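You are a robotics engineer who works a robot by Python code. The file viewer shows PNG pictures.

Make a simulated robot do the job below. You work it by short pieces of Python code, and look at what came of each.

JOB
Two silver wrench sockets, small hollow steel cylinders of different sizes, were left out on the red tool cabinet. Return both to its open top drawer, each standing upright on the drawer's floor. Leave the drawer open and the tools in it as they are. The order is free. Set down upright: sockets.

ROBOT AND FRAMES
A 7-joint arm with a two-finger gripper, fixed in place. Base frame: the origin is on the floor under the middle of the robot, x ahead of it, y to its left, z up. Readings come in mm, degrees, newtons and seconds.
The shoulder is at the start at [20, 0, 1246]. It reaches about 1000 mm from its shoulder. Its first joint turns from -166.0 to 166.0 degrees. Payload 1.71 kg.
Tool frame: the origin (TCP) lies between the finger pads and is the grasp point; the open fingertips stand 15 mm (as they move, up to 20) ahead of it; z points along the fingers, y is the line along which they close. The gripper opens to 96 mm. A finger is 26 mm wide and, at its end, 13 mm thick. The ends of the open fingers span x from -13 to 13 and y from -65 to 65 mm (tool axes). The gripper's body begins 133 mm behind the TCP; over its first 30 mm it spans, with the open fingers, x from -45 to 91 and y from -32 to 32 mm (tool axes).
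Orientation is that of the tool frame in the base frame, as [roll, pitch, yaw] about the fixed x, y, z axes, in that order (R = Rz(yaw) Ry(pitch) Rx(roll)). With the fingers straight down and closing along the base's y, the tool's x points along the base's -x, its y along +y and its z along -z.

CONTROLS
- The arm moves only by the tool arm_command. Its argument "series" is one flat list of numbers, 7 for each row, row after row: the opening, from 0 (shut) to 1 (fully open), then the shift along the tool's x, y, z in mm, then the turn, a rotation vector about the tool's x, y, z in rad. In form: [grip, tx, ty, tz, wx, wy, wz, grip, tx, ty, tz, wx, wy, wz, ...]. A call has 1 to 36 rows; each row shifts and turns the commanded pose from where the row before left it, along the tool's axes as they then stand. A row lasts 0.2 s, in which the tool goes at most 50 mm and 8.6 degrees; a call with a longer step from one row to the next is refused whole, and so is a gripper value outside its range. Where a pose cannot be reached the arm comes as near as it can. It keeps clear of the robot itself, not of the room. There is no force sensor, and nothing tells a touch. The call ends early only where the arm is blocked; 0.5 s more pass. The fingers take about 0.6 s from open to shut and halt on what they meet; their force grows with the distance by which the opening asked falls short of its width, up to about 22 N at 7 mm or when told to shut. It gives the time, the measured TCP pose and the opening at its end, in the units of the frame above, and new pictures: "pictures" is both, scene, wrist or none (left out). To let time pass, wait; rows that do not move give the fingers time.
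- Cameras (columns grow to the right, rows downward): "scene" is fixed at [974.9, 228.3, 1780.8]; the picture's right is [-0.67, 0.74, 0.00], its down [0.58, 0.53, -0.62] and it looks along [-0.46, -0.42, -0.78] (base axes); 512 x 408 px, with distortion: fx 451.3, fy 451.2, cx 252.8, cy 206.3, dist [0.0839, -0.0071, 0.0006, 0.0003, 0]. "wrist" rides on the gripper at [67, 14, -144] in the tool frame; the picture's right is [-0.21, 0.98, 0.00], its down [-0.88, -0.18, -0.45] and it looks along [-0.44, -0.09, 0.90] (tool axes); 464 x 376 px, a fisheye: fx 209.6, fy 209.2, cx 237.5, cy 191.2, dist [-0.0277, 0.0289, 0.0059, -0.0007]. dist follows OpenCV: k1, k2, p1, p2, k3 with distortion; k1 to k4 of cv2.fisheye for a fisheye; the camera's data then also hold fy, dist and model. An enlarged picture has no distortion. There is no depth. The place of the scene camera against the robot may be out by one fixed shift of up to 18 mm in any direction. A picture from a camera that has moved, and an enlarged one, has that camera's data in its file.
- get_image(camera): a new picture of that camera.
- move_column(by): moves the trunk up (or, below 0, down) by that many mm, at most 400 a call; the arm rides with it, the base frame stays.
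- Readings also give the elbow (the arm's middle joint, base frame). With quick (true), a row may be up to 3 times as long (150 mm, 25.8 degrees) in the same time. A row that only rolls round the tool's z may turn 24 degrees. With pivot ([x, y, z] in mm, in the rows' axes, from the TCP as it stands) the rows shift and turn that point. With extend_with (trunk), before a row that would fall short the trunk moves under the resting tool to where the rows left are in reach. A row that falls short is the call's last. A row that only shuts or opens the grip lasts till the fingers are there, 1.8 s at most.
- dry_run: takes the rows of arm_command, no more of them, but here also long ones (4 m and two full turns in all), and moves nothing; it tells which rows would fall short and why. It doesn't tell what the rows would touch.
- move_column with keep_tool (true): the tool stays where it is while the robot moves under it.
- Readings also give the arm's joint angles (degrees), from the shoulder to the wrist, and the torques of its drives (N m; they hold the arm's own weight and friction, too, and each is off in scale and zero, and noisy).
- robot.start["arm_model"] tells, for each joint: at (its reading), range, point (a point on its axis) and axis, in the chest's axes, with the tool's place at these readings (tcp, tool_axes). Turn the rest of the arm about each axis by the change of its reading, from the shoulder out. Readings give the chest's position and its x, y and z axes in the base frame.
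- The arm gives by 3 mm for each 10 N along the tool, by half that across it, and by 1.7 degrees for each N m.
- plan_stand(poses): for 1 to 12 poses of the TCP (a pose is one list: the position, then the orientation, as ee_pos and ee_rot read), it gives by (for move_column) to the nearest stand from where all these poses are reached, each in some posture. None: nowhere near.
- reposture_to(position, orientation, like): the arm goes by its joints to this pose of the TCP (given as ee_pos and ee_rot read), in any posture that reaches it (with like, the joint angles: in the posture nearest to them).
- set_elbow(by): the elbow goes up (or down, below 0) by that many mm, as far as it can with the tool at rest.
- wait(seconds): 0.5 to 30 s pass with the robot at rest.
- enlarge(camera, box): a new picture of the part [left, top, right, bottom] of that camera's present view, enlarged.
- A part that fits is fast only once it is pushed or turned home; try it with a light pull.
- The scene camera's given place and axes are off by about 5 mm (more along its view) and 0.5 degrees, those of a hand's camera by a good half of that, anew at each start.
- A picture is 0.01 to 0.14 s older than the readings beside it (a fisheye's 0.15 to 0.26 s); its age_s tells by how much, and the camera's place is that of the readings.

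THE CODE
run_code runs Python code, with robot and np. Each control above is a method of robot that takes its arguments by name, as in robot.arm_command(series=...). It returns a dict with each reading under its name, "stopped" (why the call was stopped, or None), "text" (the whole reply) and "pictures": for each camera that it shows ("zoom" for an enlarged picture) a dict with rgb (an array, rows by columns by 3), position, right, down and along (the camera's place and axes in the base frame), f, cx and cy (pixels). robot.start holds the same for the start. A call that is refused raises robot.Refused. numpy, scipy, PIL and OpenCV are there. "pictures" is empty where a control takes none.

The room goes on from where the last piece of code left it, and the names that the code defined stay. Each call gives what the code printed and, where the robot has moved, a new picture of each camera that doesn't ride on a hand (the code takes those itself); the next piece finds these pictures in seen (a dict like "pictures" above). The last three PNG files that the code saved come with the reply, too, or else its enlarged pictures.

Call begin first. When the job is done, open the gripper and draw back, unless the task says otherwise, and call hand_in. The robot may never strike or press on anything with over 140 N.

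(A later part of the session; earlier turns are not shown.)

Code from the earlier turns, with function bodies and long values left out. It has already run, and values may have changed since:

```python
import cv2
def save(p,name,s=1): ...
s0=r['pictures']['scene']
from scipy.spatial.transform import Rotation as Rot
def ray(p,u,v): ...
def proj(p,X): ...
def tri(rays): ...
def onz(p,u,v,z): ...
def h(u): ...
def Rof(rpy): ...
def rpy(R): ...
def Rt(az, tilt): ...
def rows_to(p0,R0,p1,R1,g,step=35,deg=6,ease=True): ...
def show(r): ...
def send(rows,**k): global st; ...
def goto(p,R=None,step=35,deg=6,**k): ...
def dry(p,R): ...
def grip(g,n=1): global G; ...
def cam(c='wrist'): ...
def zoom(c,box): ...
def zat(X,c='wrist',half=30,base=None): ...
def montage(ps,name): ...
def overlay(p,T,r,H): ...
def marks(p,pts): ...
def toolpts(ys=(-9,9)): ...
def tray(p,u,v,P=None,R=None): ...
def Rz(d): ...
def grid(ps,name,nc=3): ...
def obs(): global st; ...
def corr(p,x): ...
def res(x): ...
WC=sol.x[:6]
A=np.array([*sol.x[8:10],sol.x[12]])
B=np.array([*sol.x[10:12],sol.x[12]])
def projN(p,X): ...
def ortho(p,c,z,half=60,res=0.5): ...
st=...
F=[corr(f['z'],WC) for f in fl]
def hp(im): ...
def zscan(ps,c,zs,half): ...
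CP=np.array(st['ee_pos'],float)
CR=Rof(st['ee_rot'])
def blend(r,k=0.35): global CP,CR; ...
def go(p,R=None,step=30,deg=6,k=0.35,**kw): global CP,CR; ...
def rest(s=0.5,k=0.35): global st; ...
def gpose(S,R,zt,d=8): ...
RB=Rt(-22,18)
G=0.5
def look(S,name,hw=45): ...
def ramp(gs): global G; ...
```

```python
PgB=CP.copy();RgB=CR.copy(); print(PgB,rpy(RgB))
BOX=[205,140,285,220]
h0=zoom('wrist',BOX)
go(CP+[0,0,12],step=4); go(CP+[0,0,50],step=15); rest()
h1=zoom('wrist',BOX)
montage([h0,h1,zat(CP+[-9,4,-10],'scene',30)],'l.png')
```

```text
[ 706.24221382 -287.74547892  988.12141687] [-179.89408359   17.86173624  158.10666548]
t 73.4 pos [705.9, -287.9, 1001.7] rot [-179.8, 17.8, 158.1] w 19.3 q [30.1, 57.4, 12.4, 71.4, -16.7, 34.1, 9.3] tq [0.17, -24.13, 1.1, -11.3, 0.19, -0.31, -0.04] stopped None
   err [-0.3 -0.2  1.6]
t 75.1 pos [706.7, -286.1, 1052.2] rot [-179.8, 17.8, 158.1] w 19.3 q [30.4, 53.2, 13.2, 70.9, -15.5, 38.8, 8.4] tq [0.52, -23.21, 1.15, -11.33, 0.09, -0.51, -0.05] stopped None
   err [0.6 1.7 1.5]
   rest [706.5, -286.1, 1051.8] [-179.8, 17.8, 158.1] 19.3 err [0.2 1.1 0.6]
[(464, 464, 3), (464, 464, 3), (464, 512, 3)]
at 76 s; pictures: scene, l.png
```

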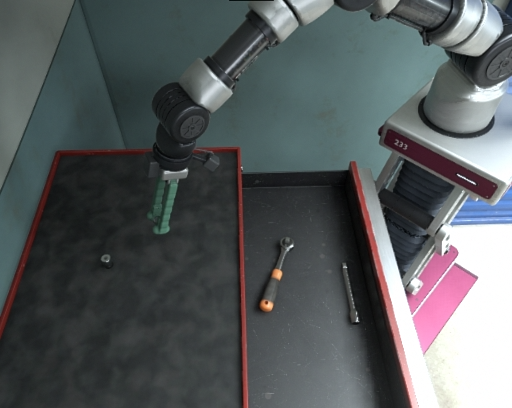

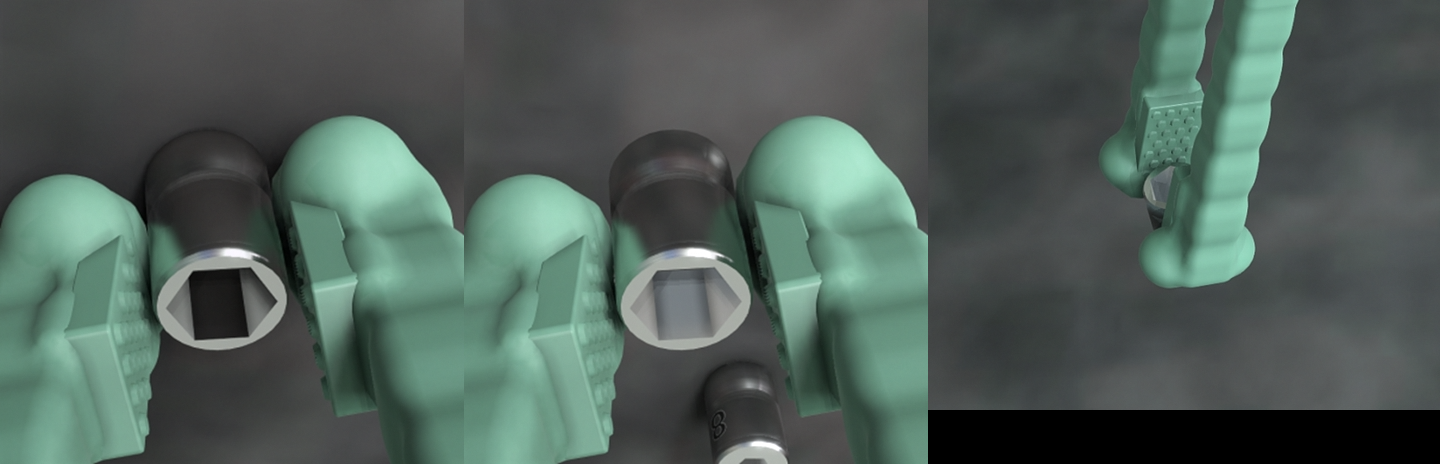

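```python
RpB=Rz(57)@RgB
go([650,-80,1060],Rz(25)@RgB,step=30)
go([672,122,1040],RpB,step=30)
go([672,122,902],RpB,step=22); rest()
h2=zoom('wrist',BOX); fw=zoom('wrist',[170,70,310,210]); 
montage([h2,fw,zat(CP+[-9,4,-10],'scene',30)],'l.png')
```

```text
t 78.0 pos [651.1, -80.0, 1061.0] rot [179.9, 18.2, -177.0] w 19.3 q [23.1, 39.9, 20.0, 99.5, -20.8, 24.7, 5.1] tq [0.68, -20.44, 1.84, -9.75, 0.28, -0.31, -0.04] stopped None
   err [1.1 0.  1. ]
t 80.2 pos [670.8, 121.4, 1038.8] rot [-179.8, 17.9, -144.9] w 19.3 q [10.7, 47.2, 28.5, 92.1, -25.9, 29.3, -7.7] tq [0.97, -20.77, 2.63, -9.22, 0.23, -0.48, -0.09] stopped None
   err [-1.2 -0.6 -1.2]
t 82.4 pos [673.0, 122.2, 900.7] rot [-179.8, 18.0, -145.1] w 19.3 q [5.9, 60.7, 21.0, 89.9, -31.7, 16.8, -3.6] tq [0.97, -22.84, 2.24, -7.98, 0.15, -0.46, -0.11] stopped None
   err [ 1.   0.2 -1.3]
   rest [673.3, 121.3, 902.7] [-179.8, 18.0, -145.1] 19.3 err [ 0.9 -0.8  1.2]
[(464, 464, 3), (464, 464, 3), (464, 512, 3)]
at 83 s; pictures: scene, l.png
```

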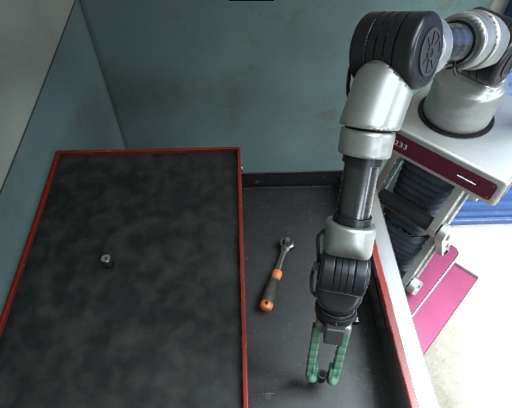

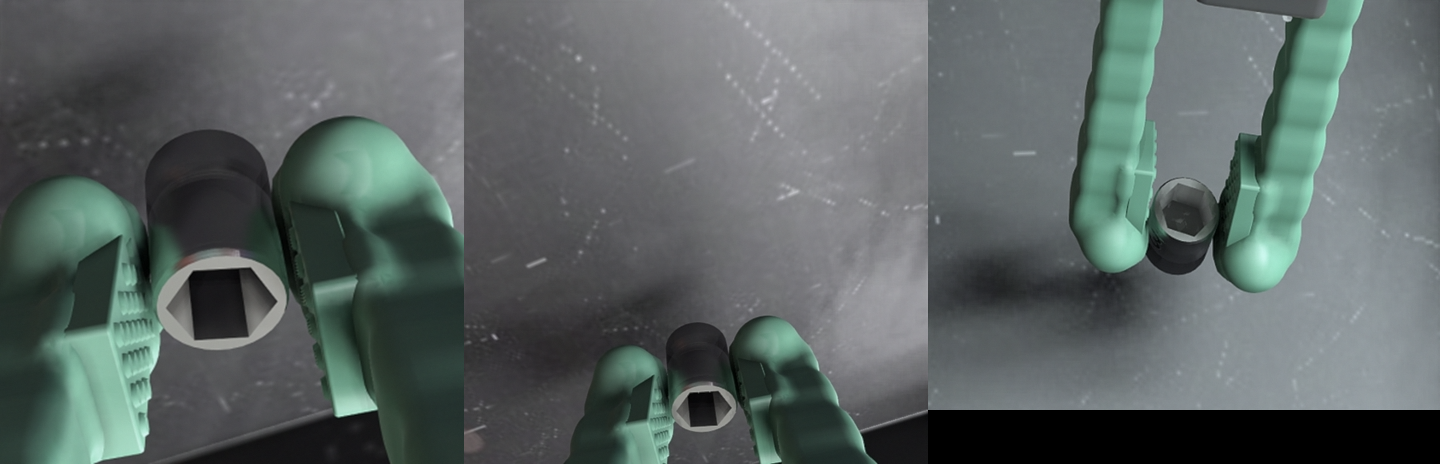

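```python
F4=F+[corr(fw,WC)]
for pts in [((148,324),(154,310),(258,320),(72,262)),((243,234),(280,238),(263,197),(216,165)),((324,233),(363,266),(332,143),(325,191)),((119,387),(109,372),(287,384),(30,337)),((172,186),(212,149),(167,212),(114,58))]:
    print(tri([ray(p,*q) for p,q in zip(F4,pts)]))
go([672,122,881],RpB,step=7); rest()
h3=zoom('wrist',BOX); s3=zat(CP+[-9,4,-10],'scene',25)
montage([h3,s3],'l.png')
```

```text
(array([677.1,  72. , 851.8]), [0.2, 0.7, 0.6, 1.2])
(array([633.6, 101.3, 851.9]), [0.3, 0.9, 0.6, 1.3])
(array([628.4, 132.8, 853.5]), [0.1, 1.0, 0.6, 1.1])
(array([709.6,  65.7, 851.9]), [0.1, 0.8, 0.6, 1.2])
(array([619.2,  68.5, 851.9]), [0.5, 0.8, 1.1, 1.3])
t 84.1 pos [671.9, 122.3, 880.6] rot [-179.8, 18.0, -145.1] w 19.3 q [5.1, 62.9, 19.8, 89.0, -32.0, 15.2, -3.4] tq [-0.07, -22.68, 1.97, -7.46, 0.14, -0.21, -0.02] stopped None
   err [-0.1  0.3 -0.4]
   rest [671.8, 122.2, 880.6] [-179.8, 18.0, -145.1] 19.3 err [-0.2  0.1 -0.3]
[(464, 464, 3), (464, 512, 3)]
at 85 s; pictures: scene, l.png
```

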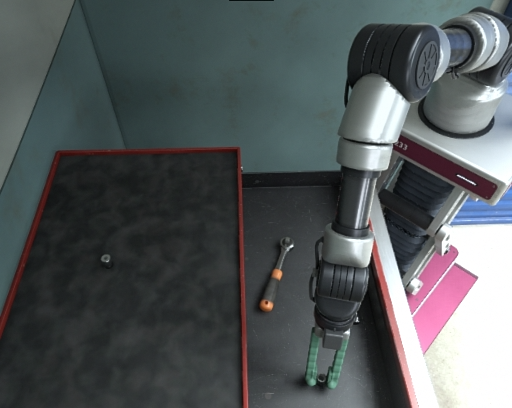

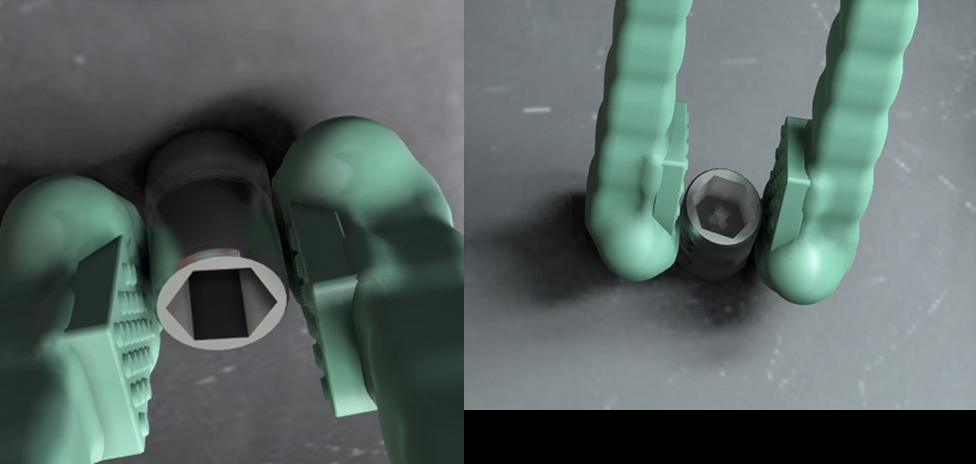

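```python
def creep(steps,sbox):
    global CP
    out=[]
    def snap(): return zoom('scene',sbox),zoom('wrist',BOX)
    out.append(snap())
    for dz in steps:
        go(CP+[0,0,-dz],k=0); out.append(snap())
    return out
def shift(a,b,roi):
    x0,y0,x1,y1=roi; ga=cv2.cvtColor(a['rgb'],cv2.COLOR_RGB2GRAY);gb=cv2.cvtColor(b['rgb'],cv2.COLOR_RGB2GRAY)
    m=25; r=cv2.matchTemplate(gb[y0-m:y1+m,x0-m:x1+m],ga[y0:y1,x0:x1],cv2.TM_CCOEFF_NORMED); _,c,_,l=cv2.minMaxLoc(r)
    return (l[0]-m,l[1]-m,round(c,2))
u,v=proj(s0,CP+[-9,4,-10]); sbox=[u-25,v-25,u+25,v+25]
cr=creep([2,1.5,1.5],sbox)
for s_,w_ in cr[1:]:
    print('scene socket',shift(cr[0][0],s_,(225,170,295,245)),'finger',shift(cr[0][0],s_,(300,110,380,250)),'wrist socket',shift(cr[0][1],w_,(160,250,285,350)))
grid([c[0] for c in cr],'c.png',2); grid([c[1] for c in cr],'cw.png',2)
```

```text
t 84.9 pos [671.8, 122.2, 880.6] rot [-179.8, 18.2, -145.0] w 19.3 q [5.0, 62.9, 19.7, 89.0, -32.0, 15.0, -3.3] tq [-0.55, -19.93, 1.87, -6.33, 0.22, -0.1, -0.03] stopped None
   err [-0.1  0.1  1.8]
t 85.3 pos [671.7, 122.2, 880.6] rot [-179.7, 18.3, -145.0] w 19.3 q [5.0, 62.8, 19.6, 89.1, -32.0, 14.8, -3.3] tq [0.39, -19.29, 1.48, -4.82, 0.18, 0.61, -0.04] stopped None
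   err [-0.2  0.1  3.3]
t 85.6 pos [671.7, 122.2, 880.5] rot [-179.7, 18.2, -145.0] w 19.3 q [5.0, 62.8, 19.6, 89.2, -32.0, 14.8, -3.3] tq [0.1, -18.03, 1.21, -4.67, 0.25, 0.57, -0.04] stopped None
   err [-0.2  0.1  4.7]
scene socket (0, 0, 1.0) finger (0, 0, 1.0) wrist socket (0, 0, 1.0)
scene socket (0, 0, 1.0) finger (0, 0, 1.0) wrist socket (0, 0, 1.0)
scene socket (0, 0, 0.99) finger (0, 0, 1.0) wrist socket (0, 0, 1.0)
at 86 s; pictures: scene, c.png, cw.png
```

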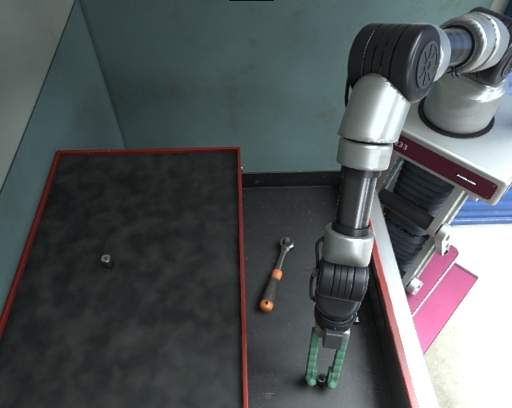

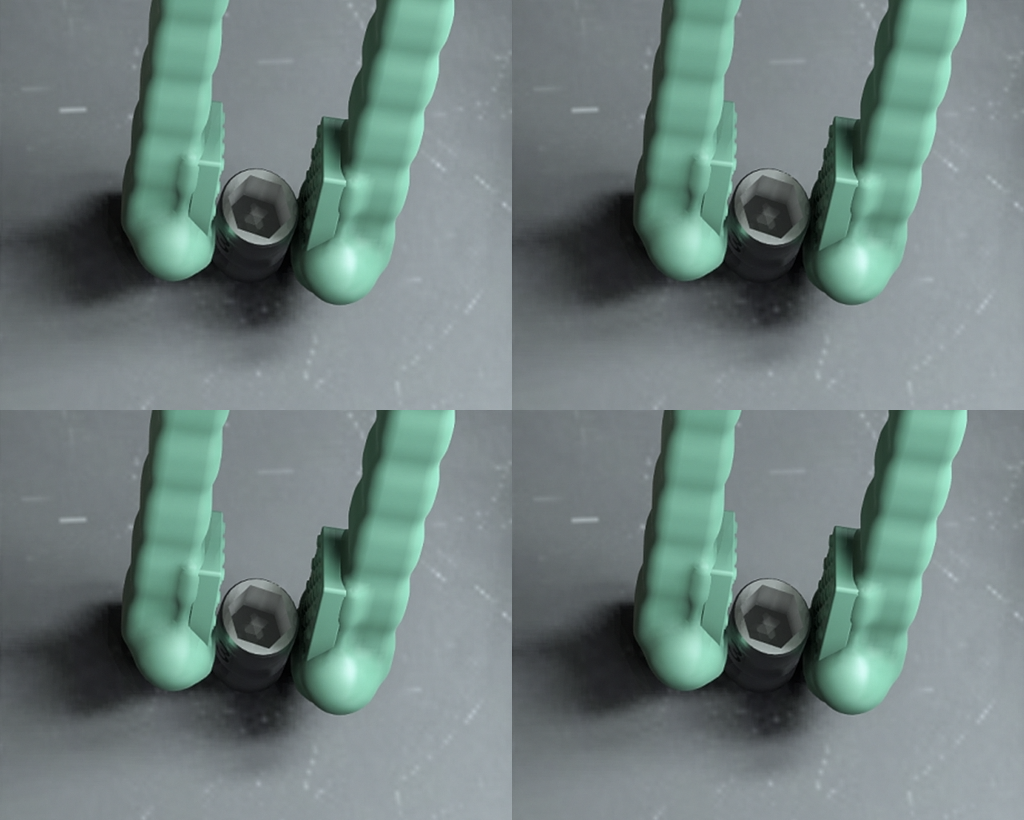

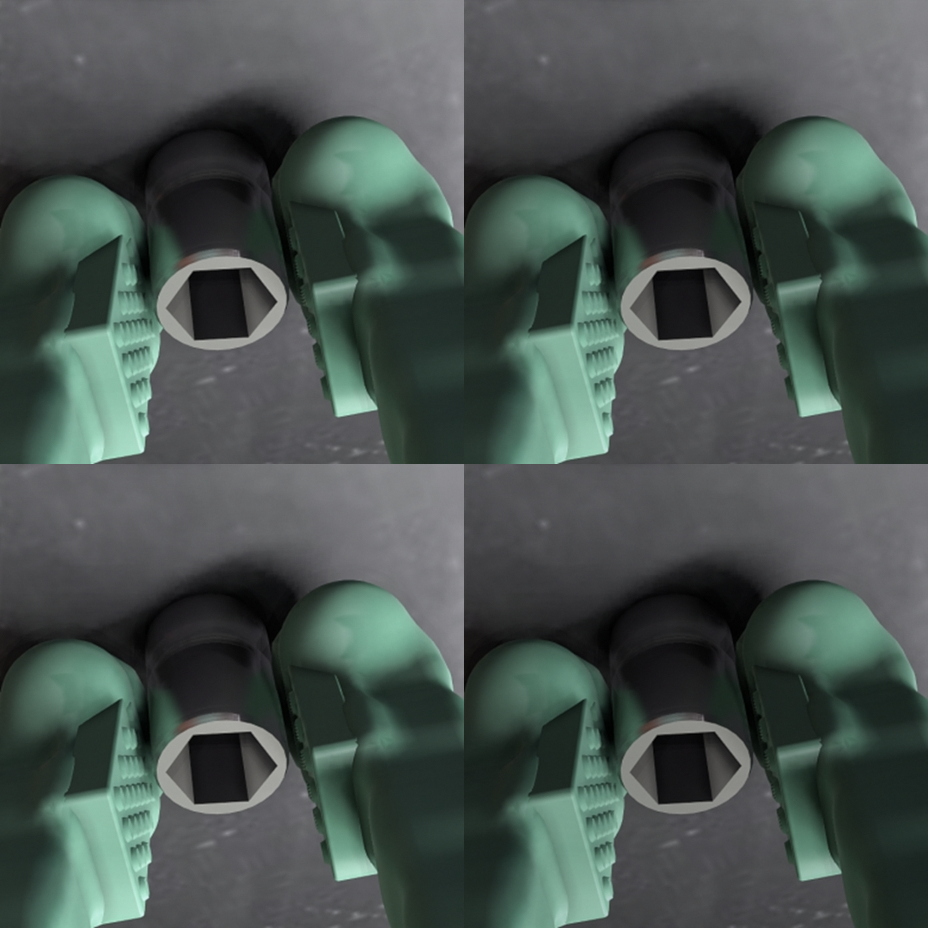

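```python
go(CP+[0,0,3.8],k=0)
ramp([0.12,0.16,0.19,0.22,0.25,0.29,0.34,0.40,0.46,0.46]); rest()
montage([zoom('wrist',BOX),zoom('scene',sbox)],'l.png')
```

```text
t 86.0 pos [671.6, 122.2, 880.6] rot [-179.8, 18.1, -145.1] w 19.3 q [5.0, 62.8, 19.6, 89.2, -32.0, 14.9, -3.3] tq [-0.07, -21.87, 2.03, -6.98, 0.32, 0.04, -0.1] stopped None
   err [-0.3  0.1  1. ]
t 89.2 pos [671.8, 121.5, 880.3] rot [-180.0, 17.8, -145.3] w 44.5 q [5.2, 63.0, 20.0, 88.7, -31.8, 15.8, -3.6] tq [0.48, -22.51, 2.37, -7.76, 0.2, -0.37, -0.09] stopped None
   err [-0.1 -0.6  0.7]
   rest [671.7, 121.5, 880.2] [-180.0, 17.8, -145.3] 44.5 err [-0.2 -0.4  0.4]
[(464, 464, 3), (464, 512, 3)]
at 90 s; pictures: scene, l.png
```

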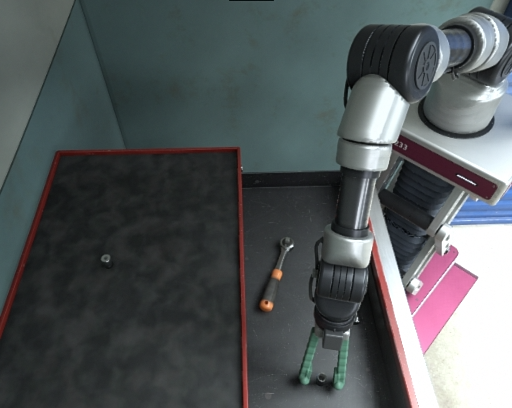

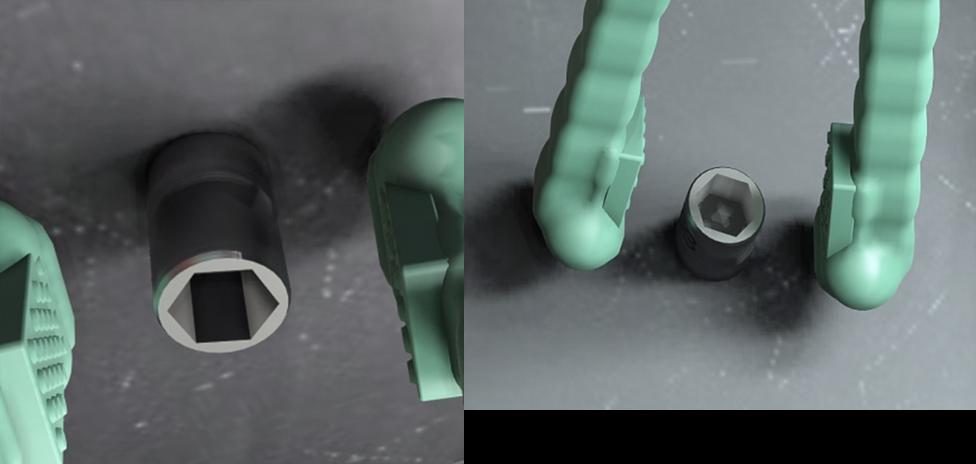

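```python
go(CP+[0,0,35],step=10); go([660,110,1060],step=30)
print(zoom('scene',sbox) is not None)
go([690,-150,1080],Rt(-10,28))
for t in (38,40,42,44,46):
    R=Rt(-22.5,t)
    print(t,[robot.plan_stand(poses=[[*map(float,gpose(A,R,z)),*map(float,rpy(R))]])['text'] for z in (989,1020,1050)])
    dry(gpose(A,R,989),R)
```

```text
t 91.2 pos [670.8, 121.4, 913.5] rot [-180.0, 17.7, -145.3] w 44.5 q [6.3, 59.2, 21.7, 90.5, -30.9, 18.2, -4.1] tq [0.55, -22.14, 2.65, -8.48, 0.28, -0.24, -0.13] stopped None
   err [-1.  -0.4 -1.5]
t 93.1 pos [660.0, 110.7, 1059.0] rot [-179.9, 17.7, -145.3] w 44.5 q [13.2, 44.5, 30.4, 94.0, -25.1, 30.9, -8.6] tq [0.31, -19.91, 2.61, -10.31, 0.24, -0.36, -0.07] stopped None
   err [ 0.   0.7 -1. ]
True
t 95.8 pos [694.0, -150.2, 1080.1] rot [180.0, 28.0, 170.4] w 44.5 q [22.0, 39.9, 12.1, 96.7, -19.0, 15.8, 11.8] tq [0.16, -20.5, 0.98, -10.04, 0.07, -0.75, 0.01] stopped None
   err [ 4.  -0.2  0.1]
38 ['by: 0.0', 'by: 0.0', 'by: 0.0']
every row is in reach
40 ['by: 0.0', 'by: 0.0', 'by: 0.0']
every row is in reach
42 ['by: 0.0', 'by: 0.0', 'by: 0.0']
every row is in reach
44 ['by: 0.0', 'by: 0.0', 'by: 0.0']
every row is in reach
46 ['by: 0.0', 'by: 0.0', 'by: 0.0']
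every row is in reach
at 96 s; pictures: scene, 203_zoom.png
```

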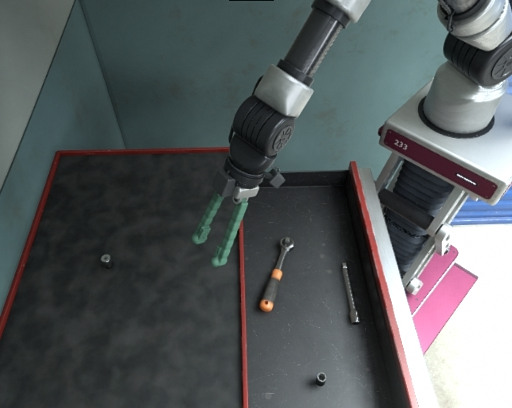

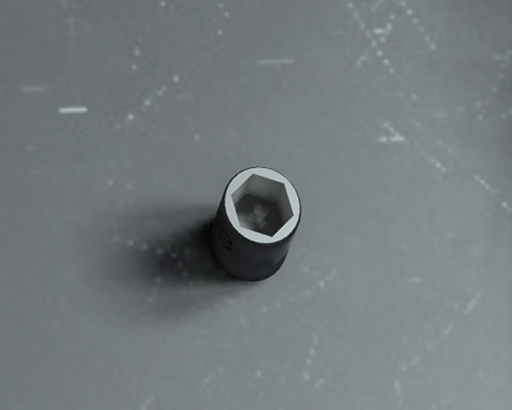

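```python
RA=Rt(-22.5,40); G=0.5
go(gpose(A,RA,1060),RA,step=25)
go(gpose(A,RA,1020),RA,step=14); rest()
lw,ls=look(A,'l.png')
```

```text
t 98.4 pos [816.0, -330.5, 1061.1] rot [179.8, 39.9, 157.8] w 47.9 q [27.6, 60.6, 9.4, 61.1, -16.9, 18.3, 10.4] tq [0.45, -25.51, 0.57, -11.91, 0.04, -1.01, -0.07] stopped None
   err [ 1.6 -0.8  1.1]
t 99.8 pos [814.6, -328.7, 1021.7] rot [179.8, 40.0, 157.8] w 47.9 q [26.9, 63.8, 7.9, 61.4, -17.0, 14.6, 11.2] tq [0.3, -24.84, 0.92, -12.62, 0.17, -0.81, -0.07] stopped None
   err [0.2 1.  1.7]
   rest [814.9, -328.6, 1021.5] [179.8, 40.0, 157.8] 47.9 err [0.4 0.7 0.9]
[(464, 464, 3), (464, 512, 3)]
at 100 s; pictures: scene, l.png
```

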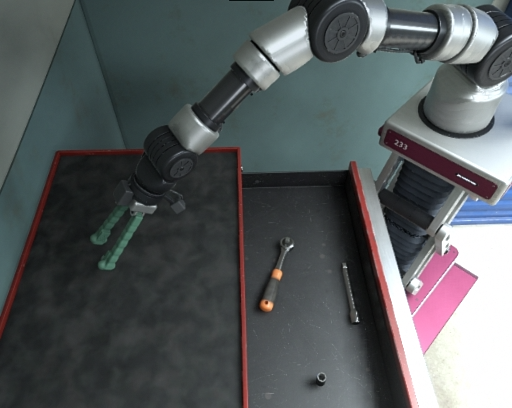

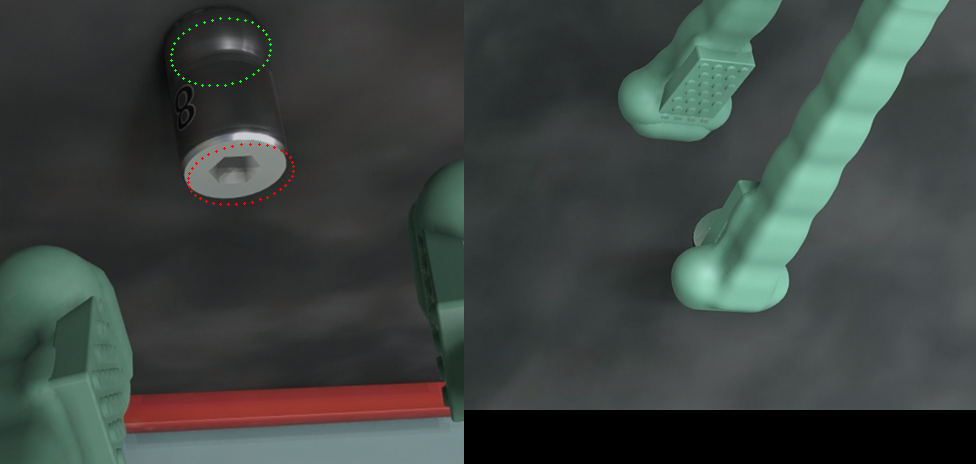

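```python
A2=onz(lw,235,169,989.5); print(A,A2)
A=(A*0.3+A2*0.7)
go(gpose(A,RA,1000),RA,step=8)
go(gpose(A,RA,992),RA,step=4)
go(gpose(A,RA,989),RA,step=2); rest()
lw,ls=look(A,'l.png')
```

```text
[ 819.18805329 -331.65929051  989.49033653] [ 816.9 -331.3  989.5]
t 101.5 pos [813.7, -328.5, 1000.8] rot [179.8, 39.9, 157.2] w 47.9 q [26.2, 65.6, 6.6, 61.3, -16.8, 13.0, 12.2] tq [0.51, -25.1, 0.62, -11.57, 0.11, -1.04, -0.02] stopped None
   err [0.9 0.9 0.8]
t 102.8 pos [813.6, -329.0, 990.6] rot [-179.9, 40.2, 157.3] w 47.9 q [25.9, 66.2, 5.8, 61.6, -16.9, 11.6, 12.6] tq [0.05, -24.75, 0.27, -11.24, 0.17, -1.0, -0.02] stopped None
   err [ 0.8  0.4 -1.4]
t 103.8 pos [812.9, -329.9, 987.8] rot [-179.8, 40.1, 157.9] w 47.9 q [26.2, 66.6, 6.4, 61.2, -17.0, 11.8, 11.9] tq [1.03, -25.58, 0.76, -11.68, 0.05, -0.93, -0.09] stopped None
   err [ 0.1 -0.5 -1.2]
   rest [812.8, -330.2, 988.0] [-179.8, 40.1, 157.9] 47.9 err [-0.1 -0.6 -0.6]
[(464, 464, 3), (464, 512, 3)]
at 104 s; pictures: scene, l.png
```

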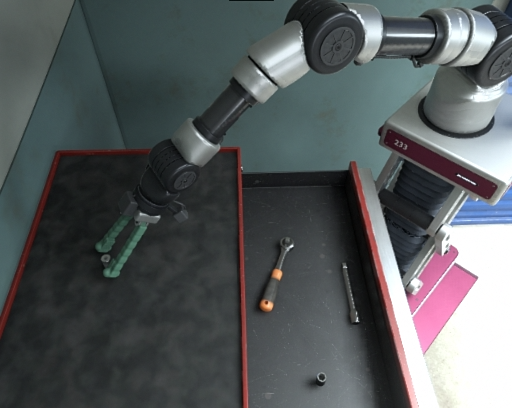

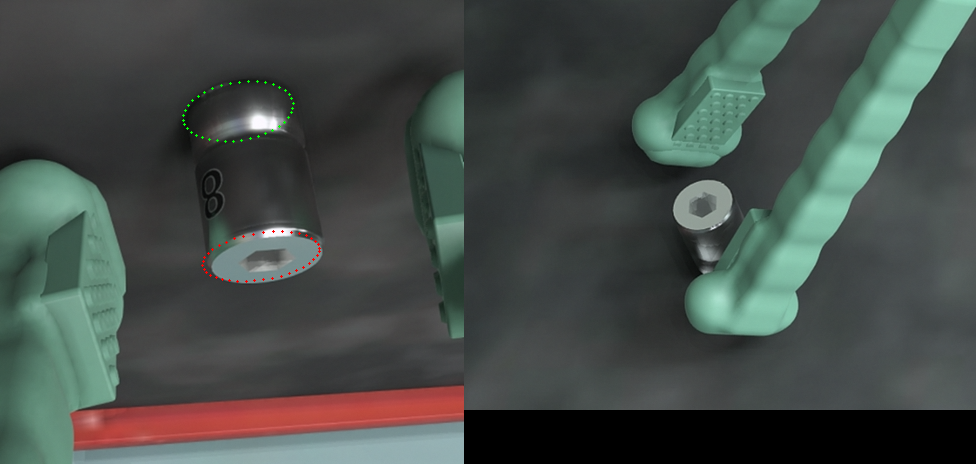

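```python
e=np.array([np.cos(np.radians(-22.5)),np.sin(np.radians(-22.5)),0])
go(CP+1.8*e+[0,0,0.3]); rest()
hb=zoom('wrist',BOX)
ramp([0.4,0.32,0.27,0.23,0.19,0.15,0.11,0.07,0.07]); rest()
PgA=CP.copy();RgA=CR.copy(); print(PgA,rpy(RgA))
h0=zoom('wrist',BOX)
montage([hb,h0,zat(CP+[-9,4,-10],'scene',30)],'l.png')
```

```text
t 104.7 pos [814.4, -330.3, 988.8] rot [-179.8, 40.1, 157.9] w 47.9 q [26.3, 66.7, 6.6, 60.9, -17.0, 12.0, 11.8] tq [1.24, -25.16, 0.69, -11.96, 0.17, -0.83, -0.09] stopped None
   err [-0.1  0.2  0.1]
   rest [814.3, -330.4, 988.7] [-179.8, 40.1, 157.9] 47.9 err [-0.2  0.  -0. ]
t 107.8 pos [815.1, -330.1, 990.2] rot [-179.7, 39.9, 157.7] w 16.2 q [26.0, 66.8, 6.3, 60.3, -16.9, 12.8, 12.0] tq [0.59, -24.96, 0.63, -11.46, 0.12, -0.88, -0.06] stopped None
   err [0.7 0.3 1.5]
   rest [815.1, -330.1, 990.2] [-179.7, 39.9, 157.7] 16.2 err [0.5 0.2 1. ]
[ 814.80744751 -330.23488946  989.57175623] [-179.757392     39.97696277  157.75432709]
[(464, 464, 3), (464, 464, 3), (464, 512, 3)]
at 108 s; pictures: scene, l.png
```

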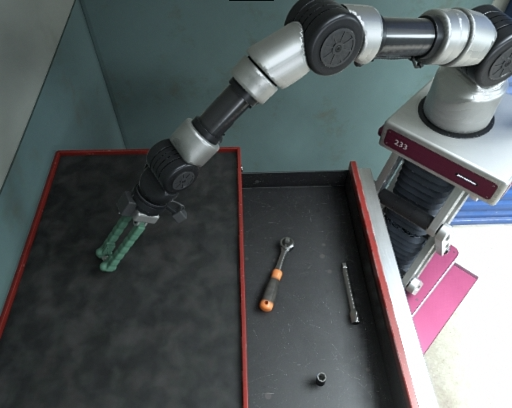

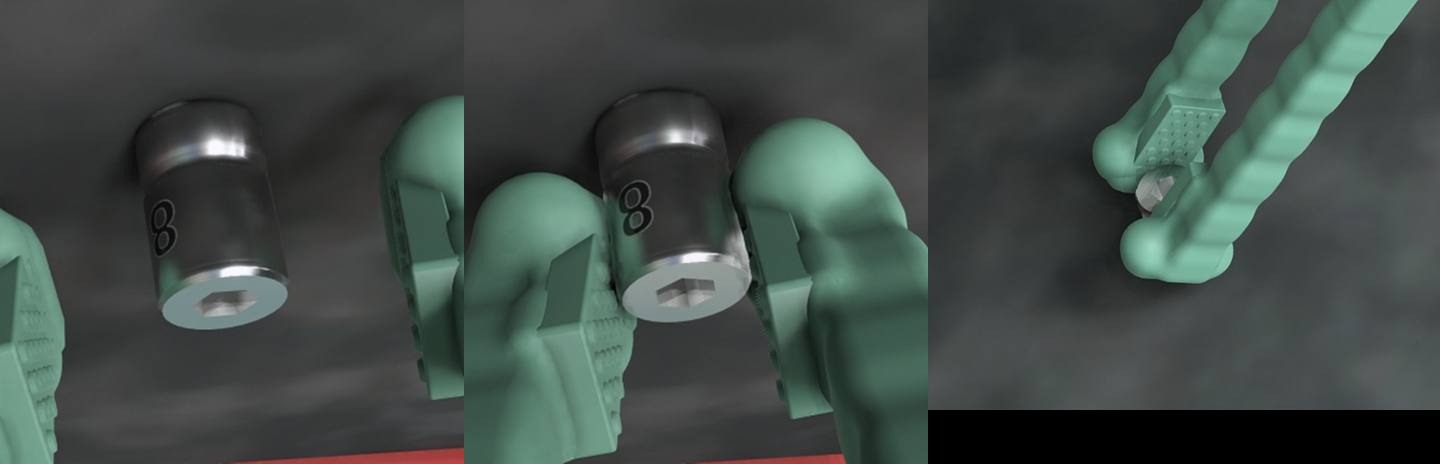

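```python
go(CP+[0,0,12],step=4); go(CP+[-10,4,50],step=15); rest()
h1=zoom('wrist',BOX)
montage([h0,h1,zat(CP+[-9,4,-10],'scene',30)],'l.png')
RpA=Rz(60)@RgA
def dryp(way):
    rows=[];p,R=CP,CR
    for q,Q in way: rows+=rows_to(p,R,q,Q,G,48,8,False);p,R=q,Q
    print(len(rows),robot.dry_run(series=[float(x) for row in rows for x in row])['text'])
dryp([([720,-120,1060],Rz(25)@RgA),([622,66,1040],RpA),([622,66,880],RpA)])
```

```text
t 109.5 pos [814.7, -329.2, 1000.6] rot [-179.7, 39.9, 157.7] w 16.2 q [26.1, 65.7, 6.5, 60.8, -16.8, 13.4, 11.9] tq [1.0, -25.27, 0.73, -12.11, 0.16, -0.97, -0.11] stopped None
   err [-0.1  1.  -1. ]
t 111.2 pos [805.4, -326.3, 1052.4] rot [-179.6, 39.8, 157.7] w 16.2 q [27.6, 59.7, 9.0, 65.0, -20.7, 15.6, 14.5] tq [0.8, -24.64, 1.21, -11.74, 0.15, -1.04, -0.12] stopped None
   err [ 0.6 -0.4  1.2]
   rest [805.5, -325.9, 1052.2] [-179.6, 39.8, 157.7] 16.2 err [0.5 0.1 0.6]
[(464, 464, 3), (464, 464, 3), (464, 512, 3)]
14 every row is in reach
at 112 s; pictures: scene, l.png
```

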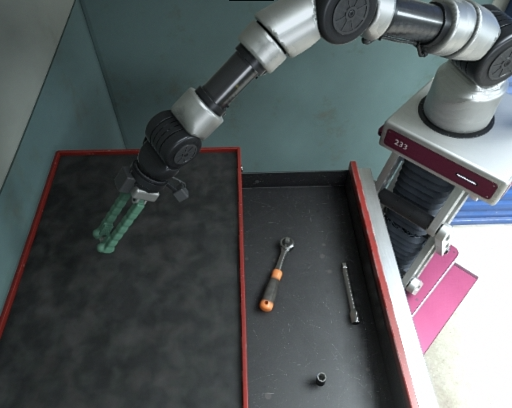

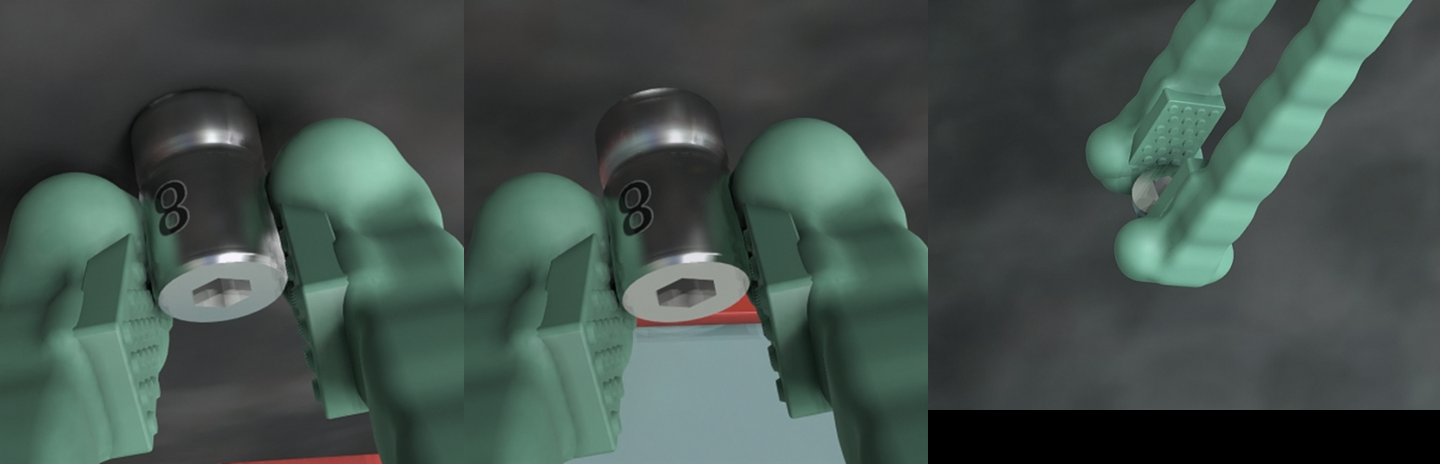

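```python
go([720,-120,1065],Rz(28)@RgA,step=25,deg=5)
go([622,66,1040],RpA,step=25,deg=5)
print(st['elbow'])
go([622,66,960],RpA,step=20); rest(); print(st['elbow'])
h2=zoom('wrist',BOX); ww=cam()
montage([h2,ww,zat(CP+[-9,4,-10],'scene',40)],'l.png')
```

```text
t 114.2 pos [720.3, -119.0, 1061.4] rot [-179.6, 40.2, -174.1] w 16.2 q [29.8, 44.5, 21.4, 101.1, -27.1, -2.3, 2.3] tq [1.09, -20.26, 2.14, -10.05, 0.1, -0.89, -0.1] stopped None
   err [ 0.3  1.  -3.6]
t 117.0 pos [622.7, 64.9, 1038.6] rot [-179.8, 40.0, -142.4] w 16.2 q [32.2, 44.8, 36.1, 117.8, -38.8, -7.5, -9.4] tq [0.48, -18.32, 2.87, -7.32, 0.29, -1.06, -0.05] stopped None
   err [ 0.7 -1.1 -1.4]
[290.8, -146.8, 1510.7]
t 118.6 pos [621.8, 66.7, 960.3] rot [-179.5, 40.3, -141.9] w 16.2 q [23.8, 52.4, 24.9, 116.4, -36.2, -17.8, -13.5] tq [0.59, -19.45, 2.29, -6.05, 0.21, -0.82, -0.09] stopped None
   err [-0.2  0.7  0.3]
   rest [621.8, 66.5, 960.6] [-179.4, 40.2, -142.0] 16.2 err [-0.1  0.3  0.5]
[339.6, -121.7, 1464.0]
[(464, 464, 3), (464, 464, 3), (464, 512, 3)]
at 119 s; pictures: scene, l.png
```

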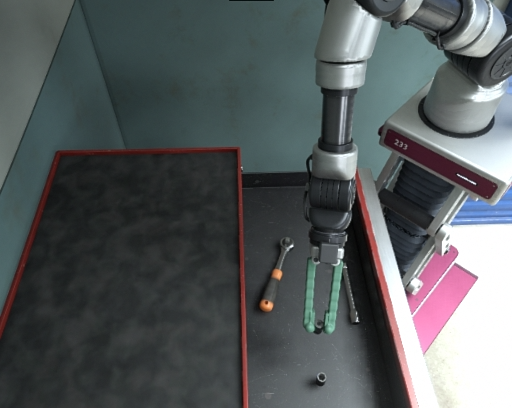

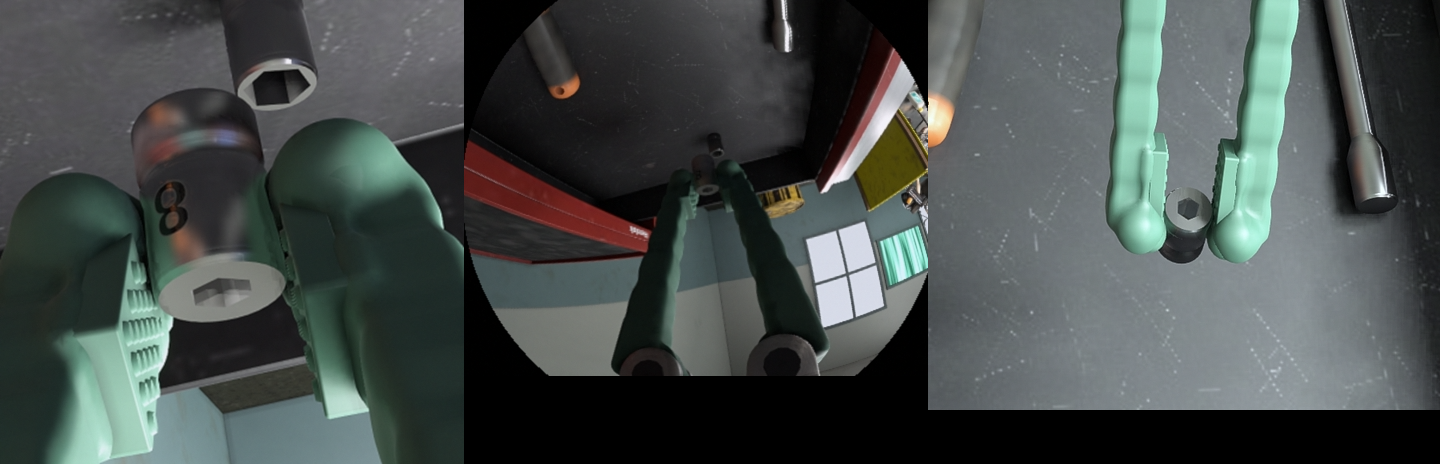

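```python
go([622,66,905],RpA,step=15)
go([622,66,887],RpA,step=6); rest()
u,v=proj(s0,CP+[-9,4,-10]); sbox2=[u-25,v-25,u+25,v+25]
cr=[(zoom('scene',sbox2),zoom('wrist',BOX))]
for i in range(6):
    r=go(CP+[0,0,-1.5],k=0); cr.append((zoom('scene',sbox2),zoom('wrist',BOX)))
    if r['ee_pos'][2]-CP[2]>2.0: break
for s_,w_ in cr[1:]:
    print('scene socket',shift(cr[0][0],s_,(225,170,295,245)),'wrist socket',shift(cr[0][1],w_,(160,230,285,325)))
grid([cr[0][0],cr[-1][0],cr[0][1],cr[-1][1]],'c.png',2)
```

```text
t 121.4 pos [621.9, 67.2, 904.6] rot [-179.5, 40.1, -142.1] w 16.2 q [20.6, 59.2, 20.6, 113.7, -34.8, -22.7, -16.2] tq [0.28, -20.45, 2.49, -4.45, 0.05, -0.97, -0.09] stopped None
   err [-0.1  1.2 -0.4]
t 122.8 pos [621.4, 64.4, 885.4] rot [-179.4, 40.1, -142.1] w 16.2 q [20.1, 61.6, 19.8, 112.3, -34.8, -23.8, -16.9] tq [0.43, -20.53, 2.53, -4.23, 0.18, -1.0, -0.08] stopped None
   err [-0.6 -1.6 -1.6]
   rest [621.1, 64.4, 885.5] [-179.4, 40.1, -142.1] 16.2 err [-0.7 -1.  -0.9]
t 123.8 pos [621.7, 64.1, 886.9] rot [-179.4, 40.1, -142.1] w 16.2 q [20.1, 61.8, 19.7, 112.3, -34.8, -23.9, -16.9] tq [0.31, -20.25, 2.4, -4.9, 0.09, -1.06, -0.11] stopped None
   err [ 0.2 -1.   2.3]
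scene socket (0, 1, 0.99) wrist socket (0, 0, 1.0)
at 124 s; pictures: scene, c.png
```

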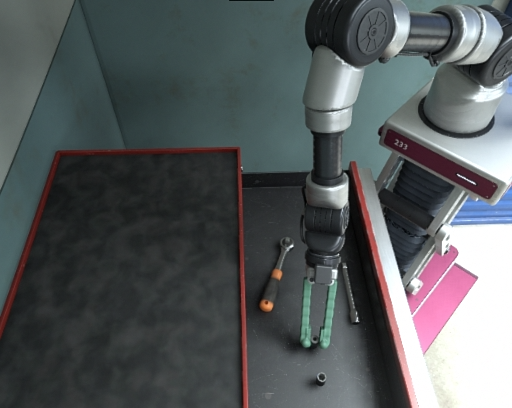

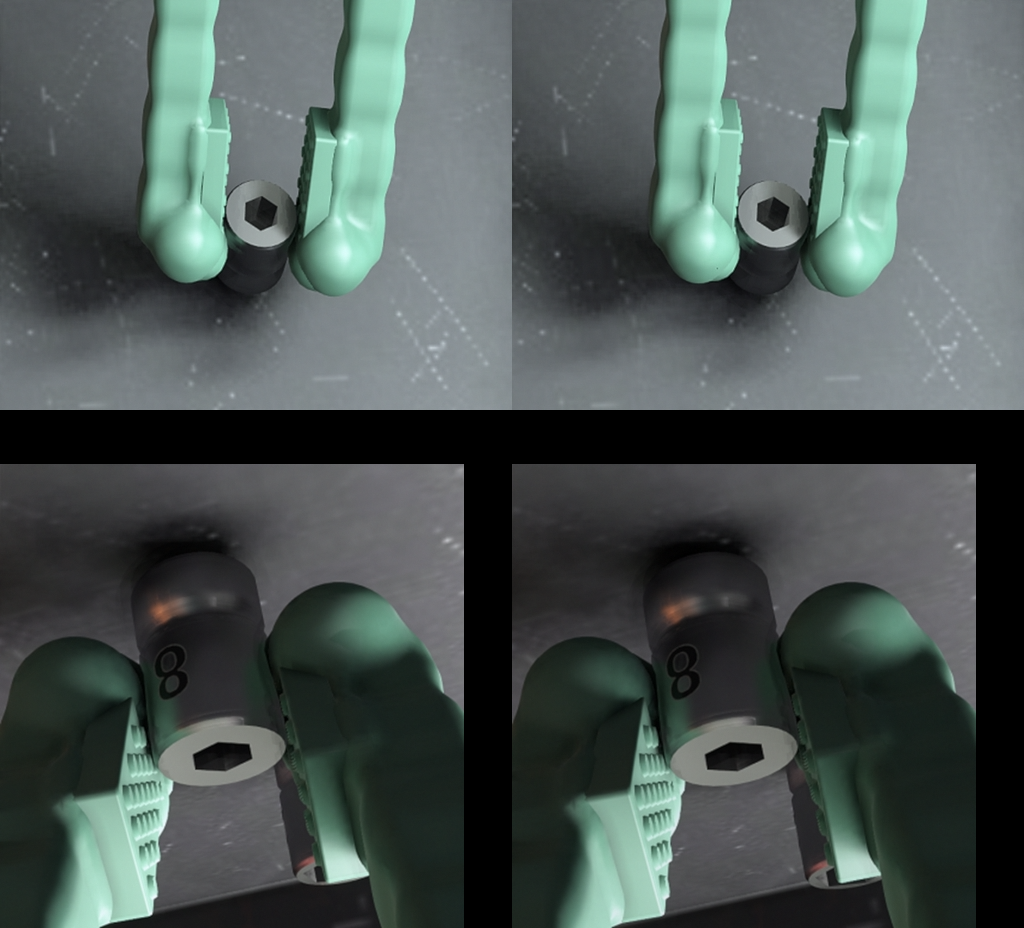

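```python
for i in range(6):
    r=go(CP+[0,0,-1.5],k=0); cr.append((zoom('scene',sbox2),zoom('wrist',BOX)))
    print('   CP',CP.round(1),'scene socket',shift(cr[0][0],cr[-1][0],(225,170,295,245)),'wrist socket',shift(cr[0][1],cr[-1][1],(160,230,285,325)))
    if r['joint torques'][1]>-18.7: break
grid([cr[0][0],cr[-1][0],cr[0][1],cr[-1][1]],'c.png',2)
```

```text
t 124.2 pos [620.6, 65.0, 883.3] rot [-179.4, 40.1, -142.1] w 16.2 q [20.1, 62.0, 19.6, 112.2, -34.8, -24.0, -17.0] tq [0.36, -20.22, 2.34, -4.8, 0.11, -0.96, -0.11] stopped None
   err [-0.9 -0.1  0.2]
   CP [621.5  65.1 883.1] scene socket (-1, 2, 0.99) wrist socket (0, 0, 0.99)
t 124.8 pos [620.6, 64.8, 882.1] rot [-179.6, 40.0, -142.3] w 16.2 q [20.1, 62.2, 19.5, 112.3, -34.9, -24.3, -17.1] tq [0.34, -19.49, 2.06, -3.94, 0.18, -0.58, -0.13] stopped None
   err [-0.9 -0.3  0.5]
   CP [621.5  65.1 881.6] scene socket (-2, 1, 0.98) wrist socket (0, 0, 0.98)
t 125.4 pos [621.2, 63.7, 882.8] rot [-179.5, 40.2, -142.0] w 16.2 q [20.1, 62.3, 19.5, 112.1, -34.9, -24.3, -17.1] tq [0.94, -17.94, 1.77, -3.26, 0.06, 0.17, -0.12] stopped None
   err [-0.3 -1.4  2.7]
   CP [621.5  65.1 880.1] scene socket (-2, 5, 0.98) wrist socket (0, 2, 0.93)
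at 125 s; pictures: scene, c.png
```

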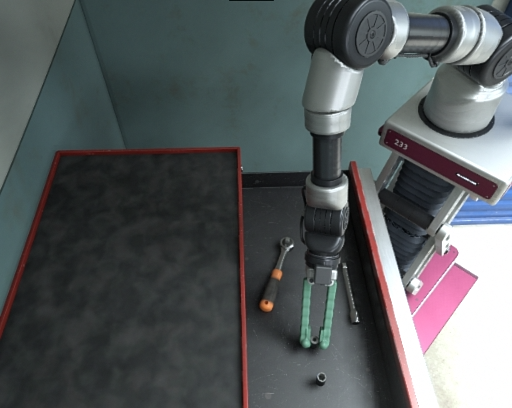

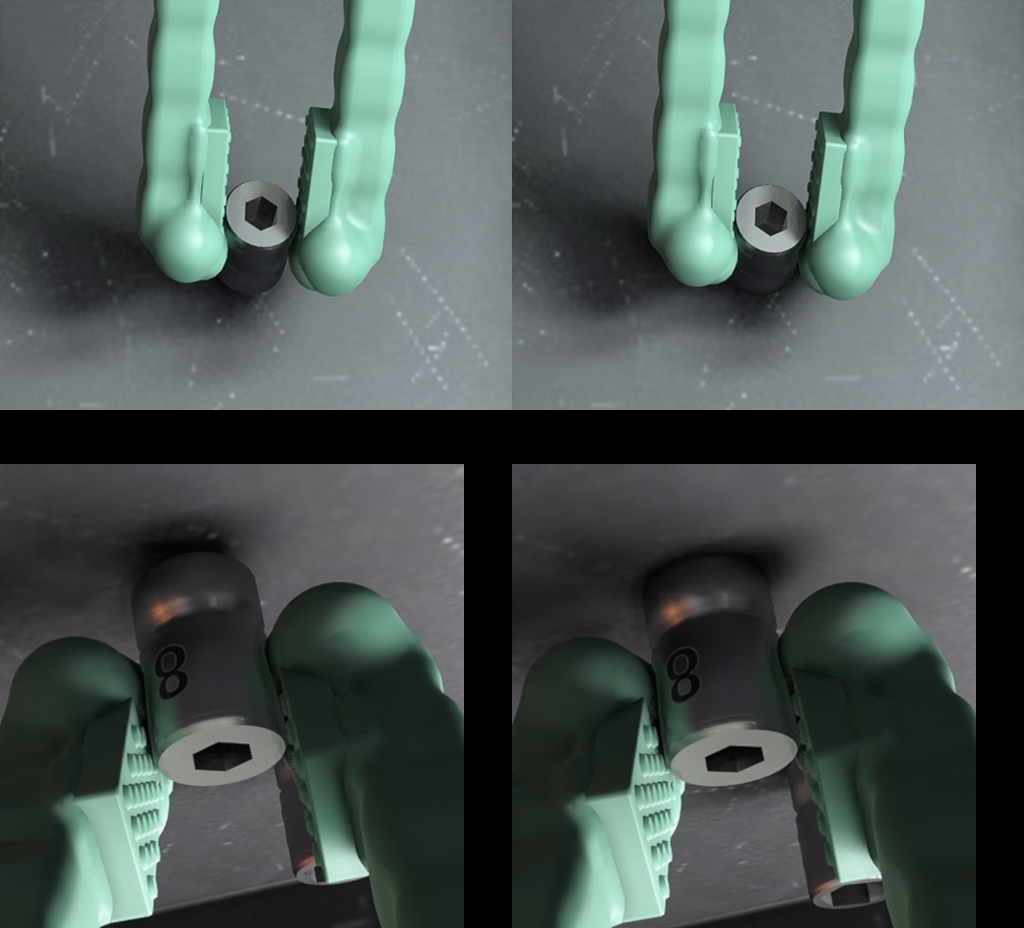

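```python
go(CP+[0,0,1.5],k=0)
ramp([0.11,0.14,0.17,0.20,0.23,0.27,0.33,0.40,0.46,0.46]); rest()
montage([zoom('wrist',BOX),zoom('scene',sbox2)],'l.png')
```

```text
t 125.9 pos [620.9, 63.5, 882.8] rot [-179.6, 40.0, -142.2] w 16.2 q [20.1, 62.2, 19.5, 112.2, -34.8, -24.1, -17.1] tq [0.16, -20.34, 2.17, -4.32, 0.11, -0.82, -0.07] stopped None
   err [-0.6 -1.6  1.2]
t 128.7 pos [621.4, 63.4, 883.1] rot [-179.6, 40.0, -142.3] w 44.4 q [20.0, 62.1, 19.5, 112.1, -34.8, -23.9, -16.9] tq [0.72, -20.22, 2.52, -4.37, 0.0, -0.85, -0.06] stopped None
   err [-0.1 -1.7  1.5]
   rest [621.3, 63.7, 883.1] [-179.6, 40.0, -142.3] 44.4 err [-0.2 -0.8  1. ]
[(464, 464, 3), (464, 512, 3)]
at 129 s; pictures: scene, l.png
```

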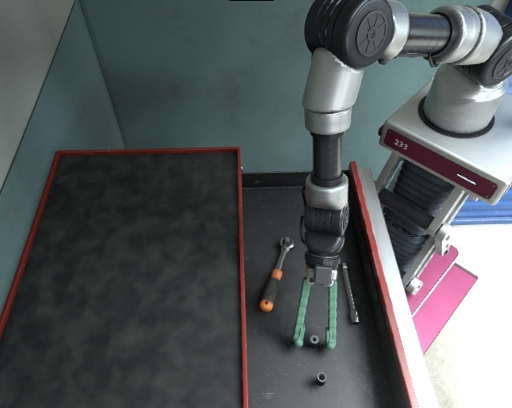

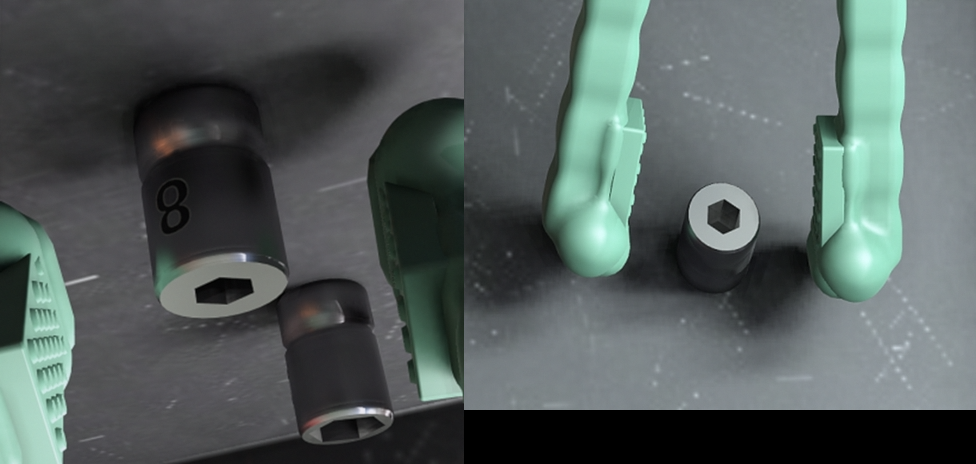

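```python
go(CP+[0,0,40],step=10); go([615,60,1070],step=25)
G=1.0
go([545,200,1170],Rt(15,15),step=30); rest(2.0)
sf=cam('scene'); zf=zoom('scene',[235,225,395,400]); save(zf,'zf.png',2)
montage([s0,sf],'cmp.png')
for n,roi in [('ratchet',(255,232,298,315)),('extension',(338,258,364,328)),('drawer front',(340,155,365,200))]:
    print(n,shift(s0,sf,roi))
wf=zat([648,95,866],half=40); save(wf,'wf.png',1.5)
```

```text
t 130.6 pos [622.3, 64.2, 922.4] rot [-179.6, 40.0, -142.3] w 44.4 q [21.7, 56.9, 21.9, 114.6, -35.3, -20.8, -15.2] tq [0.96, -19.61, 2.81, -4.91, 0.01, -0.81, -0.01] stopped None
   err [ 0.9 -0.  -0.1]
t 132.6 pos [614.5, 60.5, 1070.1] rot [-179.6, 39.8, -142.3] w 44.4 q [36.8, 41.6, 41.5, 119.1, -39.1, -3.6, -8.6] tq [0.76, -16.46, 3.1, -7.89, 0.04, -0.86, -0.11] stopped None
   err [-0.5  0.5  0.1]
t 134.8 pos [544.3, 201.6, 1171.8] rot [179.8, 15.0, -164.6] w 95.5 q [-0.4, 24.0, 29.0, 106.6, -23.5, 38.5, 27.1] tq [-0.07, -14.91, 1.13, -10.95, 0.01, -0.17, -0.02] stopped None
   err [-0.7  1.6  1.8]
   rest [544.4, 202.2, 1169.6] [179.9, 14.9, -164.7] 95.5 err [-0.4  1.6 -1. ]
[(408, 512, 3), (408, 512, 3)]
ratchet (0, 0, 1.0)
extension (0, 0, 1.0)
drawer front (0, 0, 1.0)
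at 137 s; pictures: scene, zf.png, cmp.png, wf.png
```

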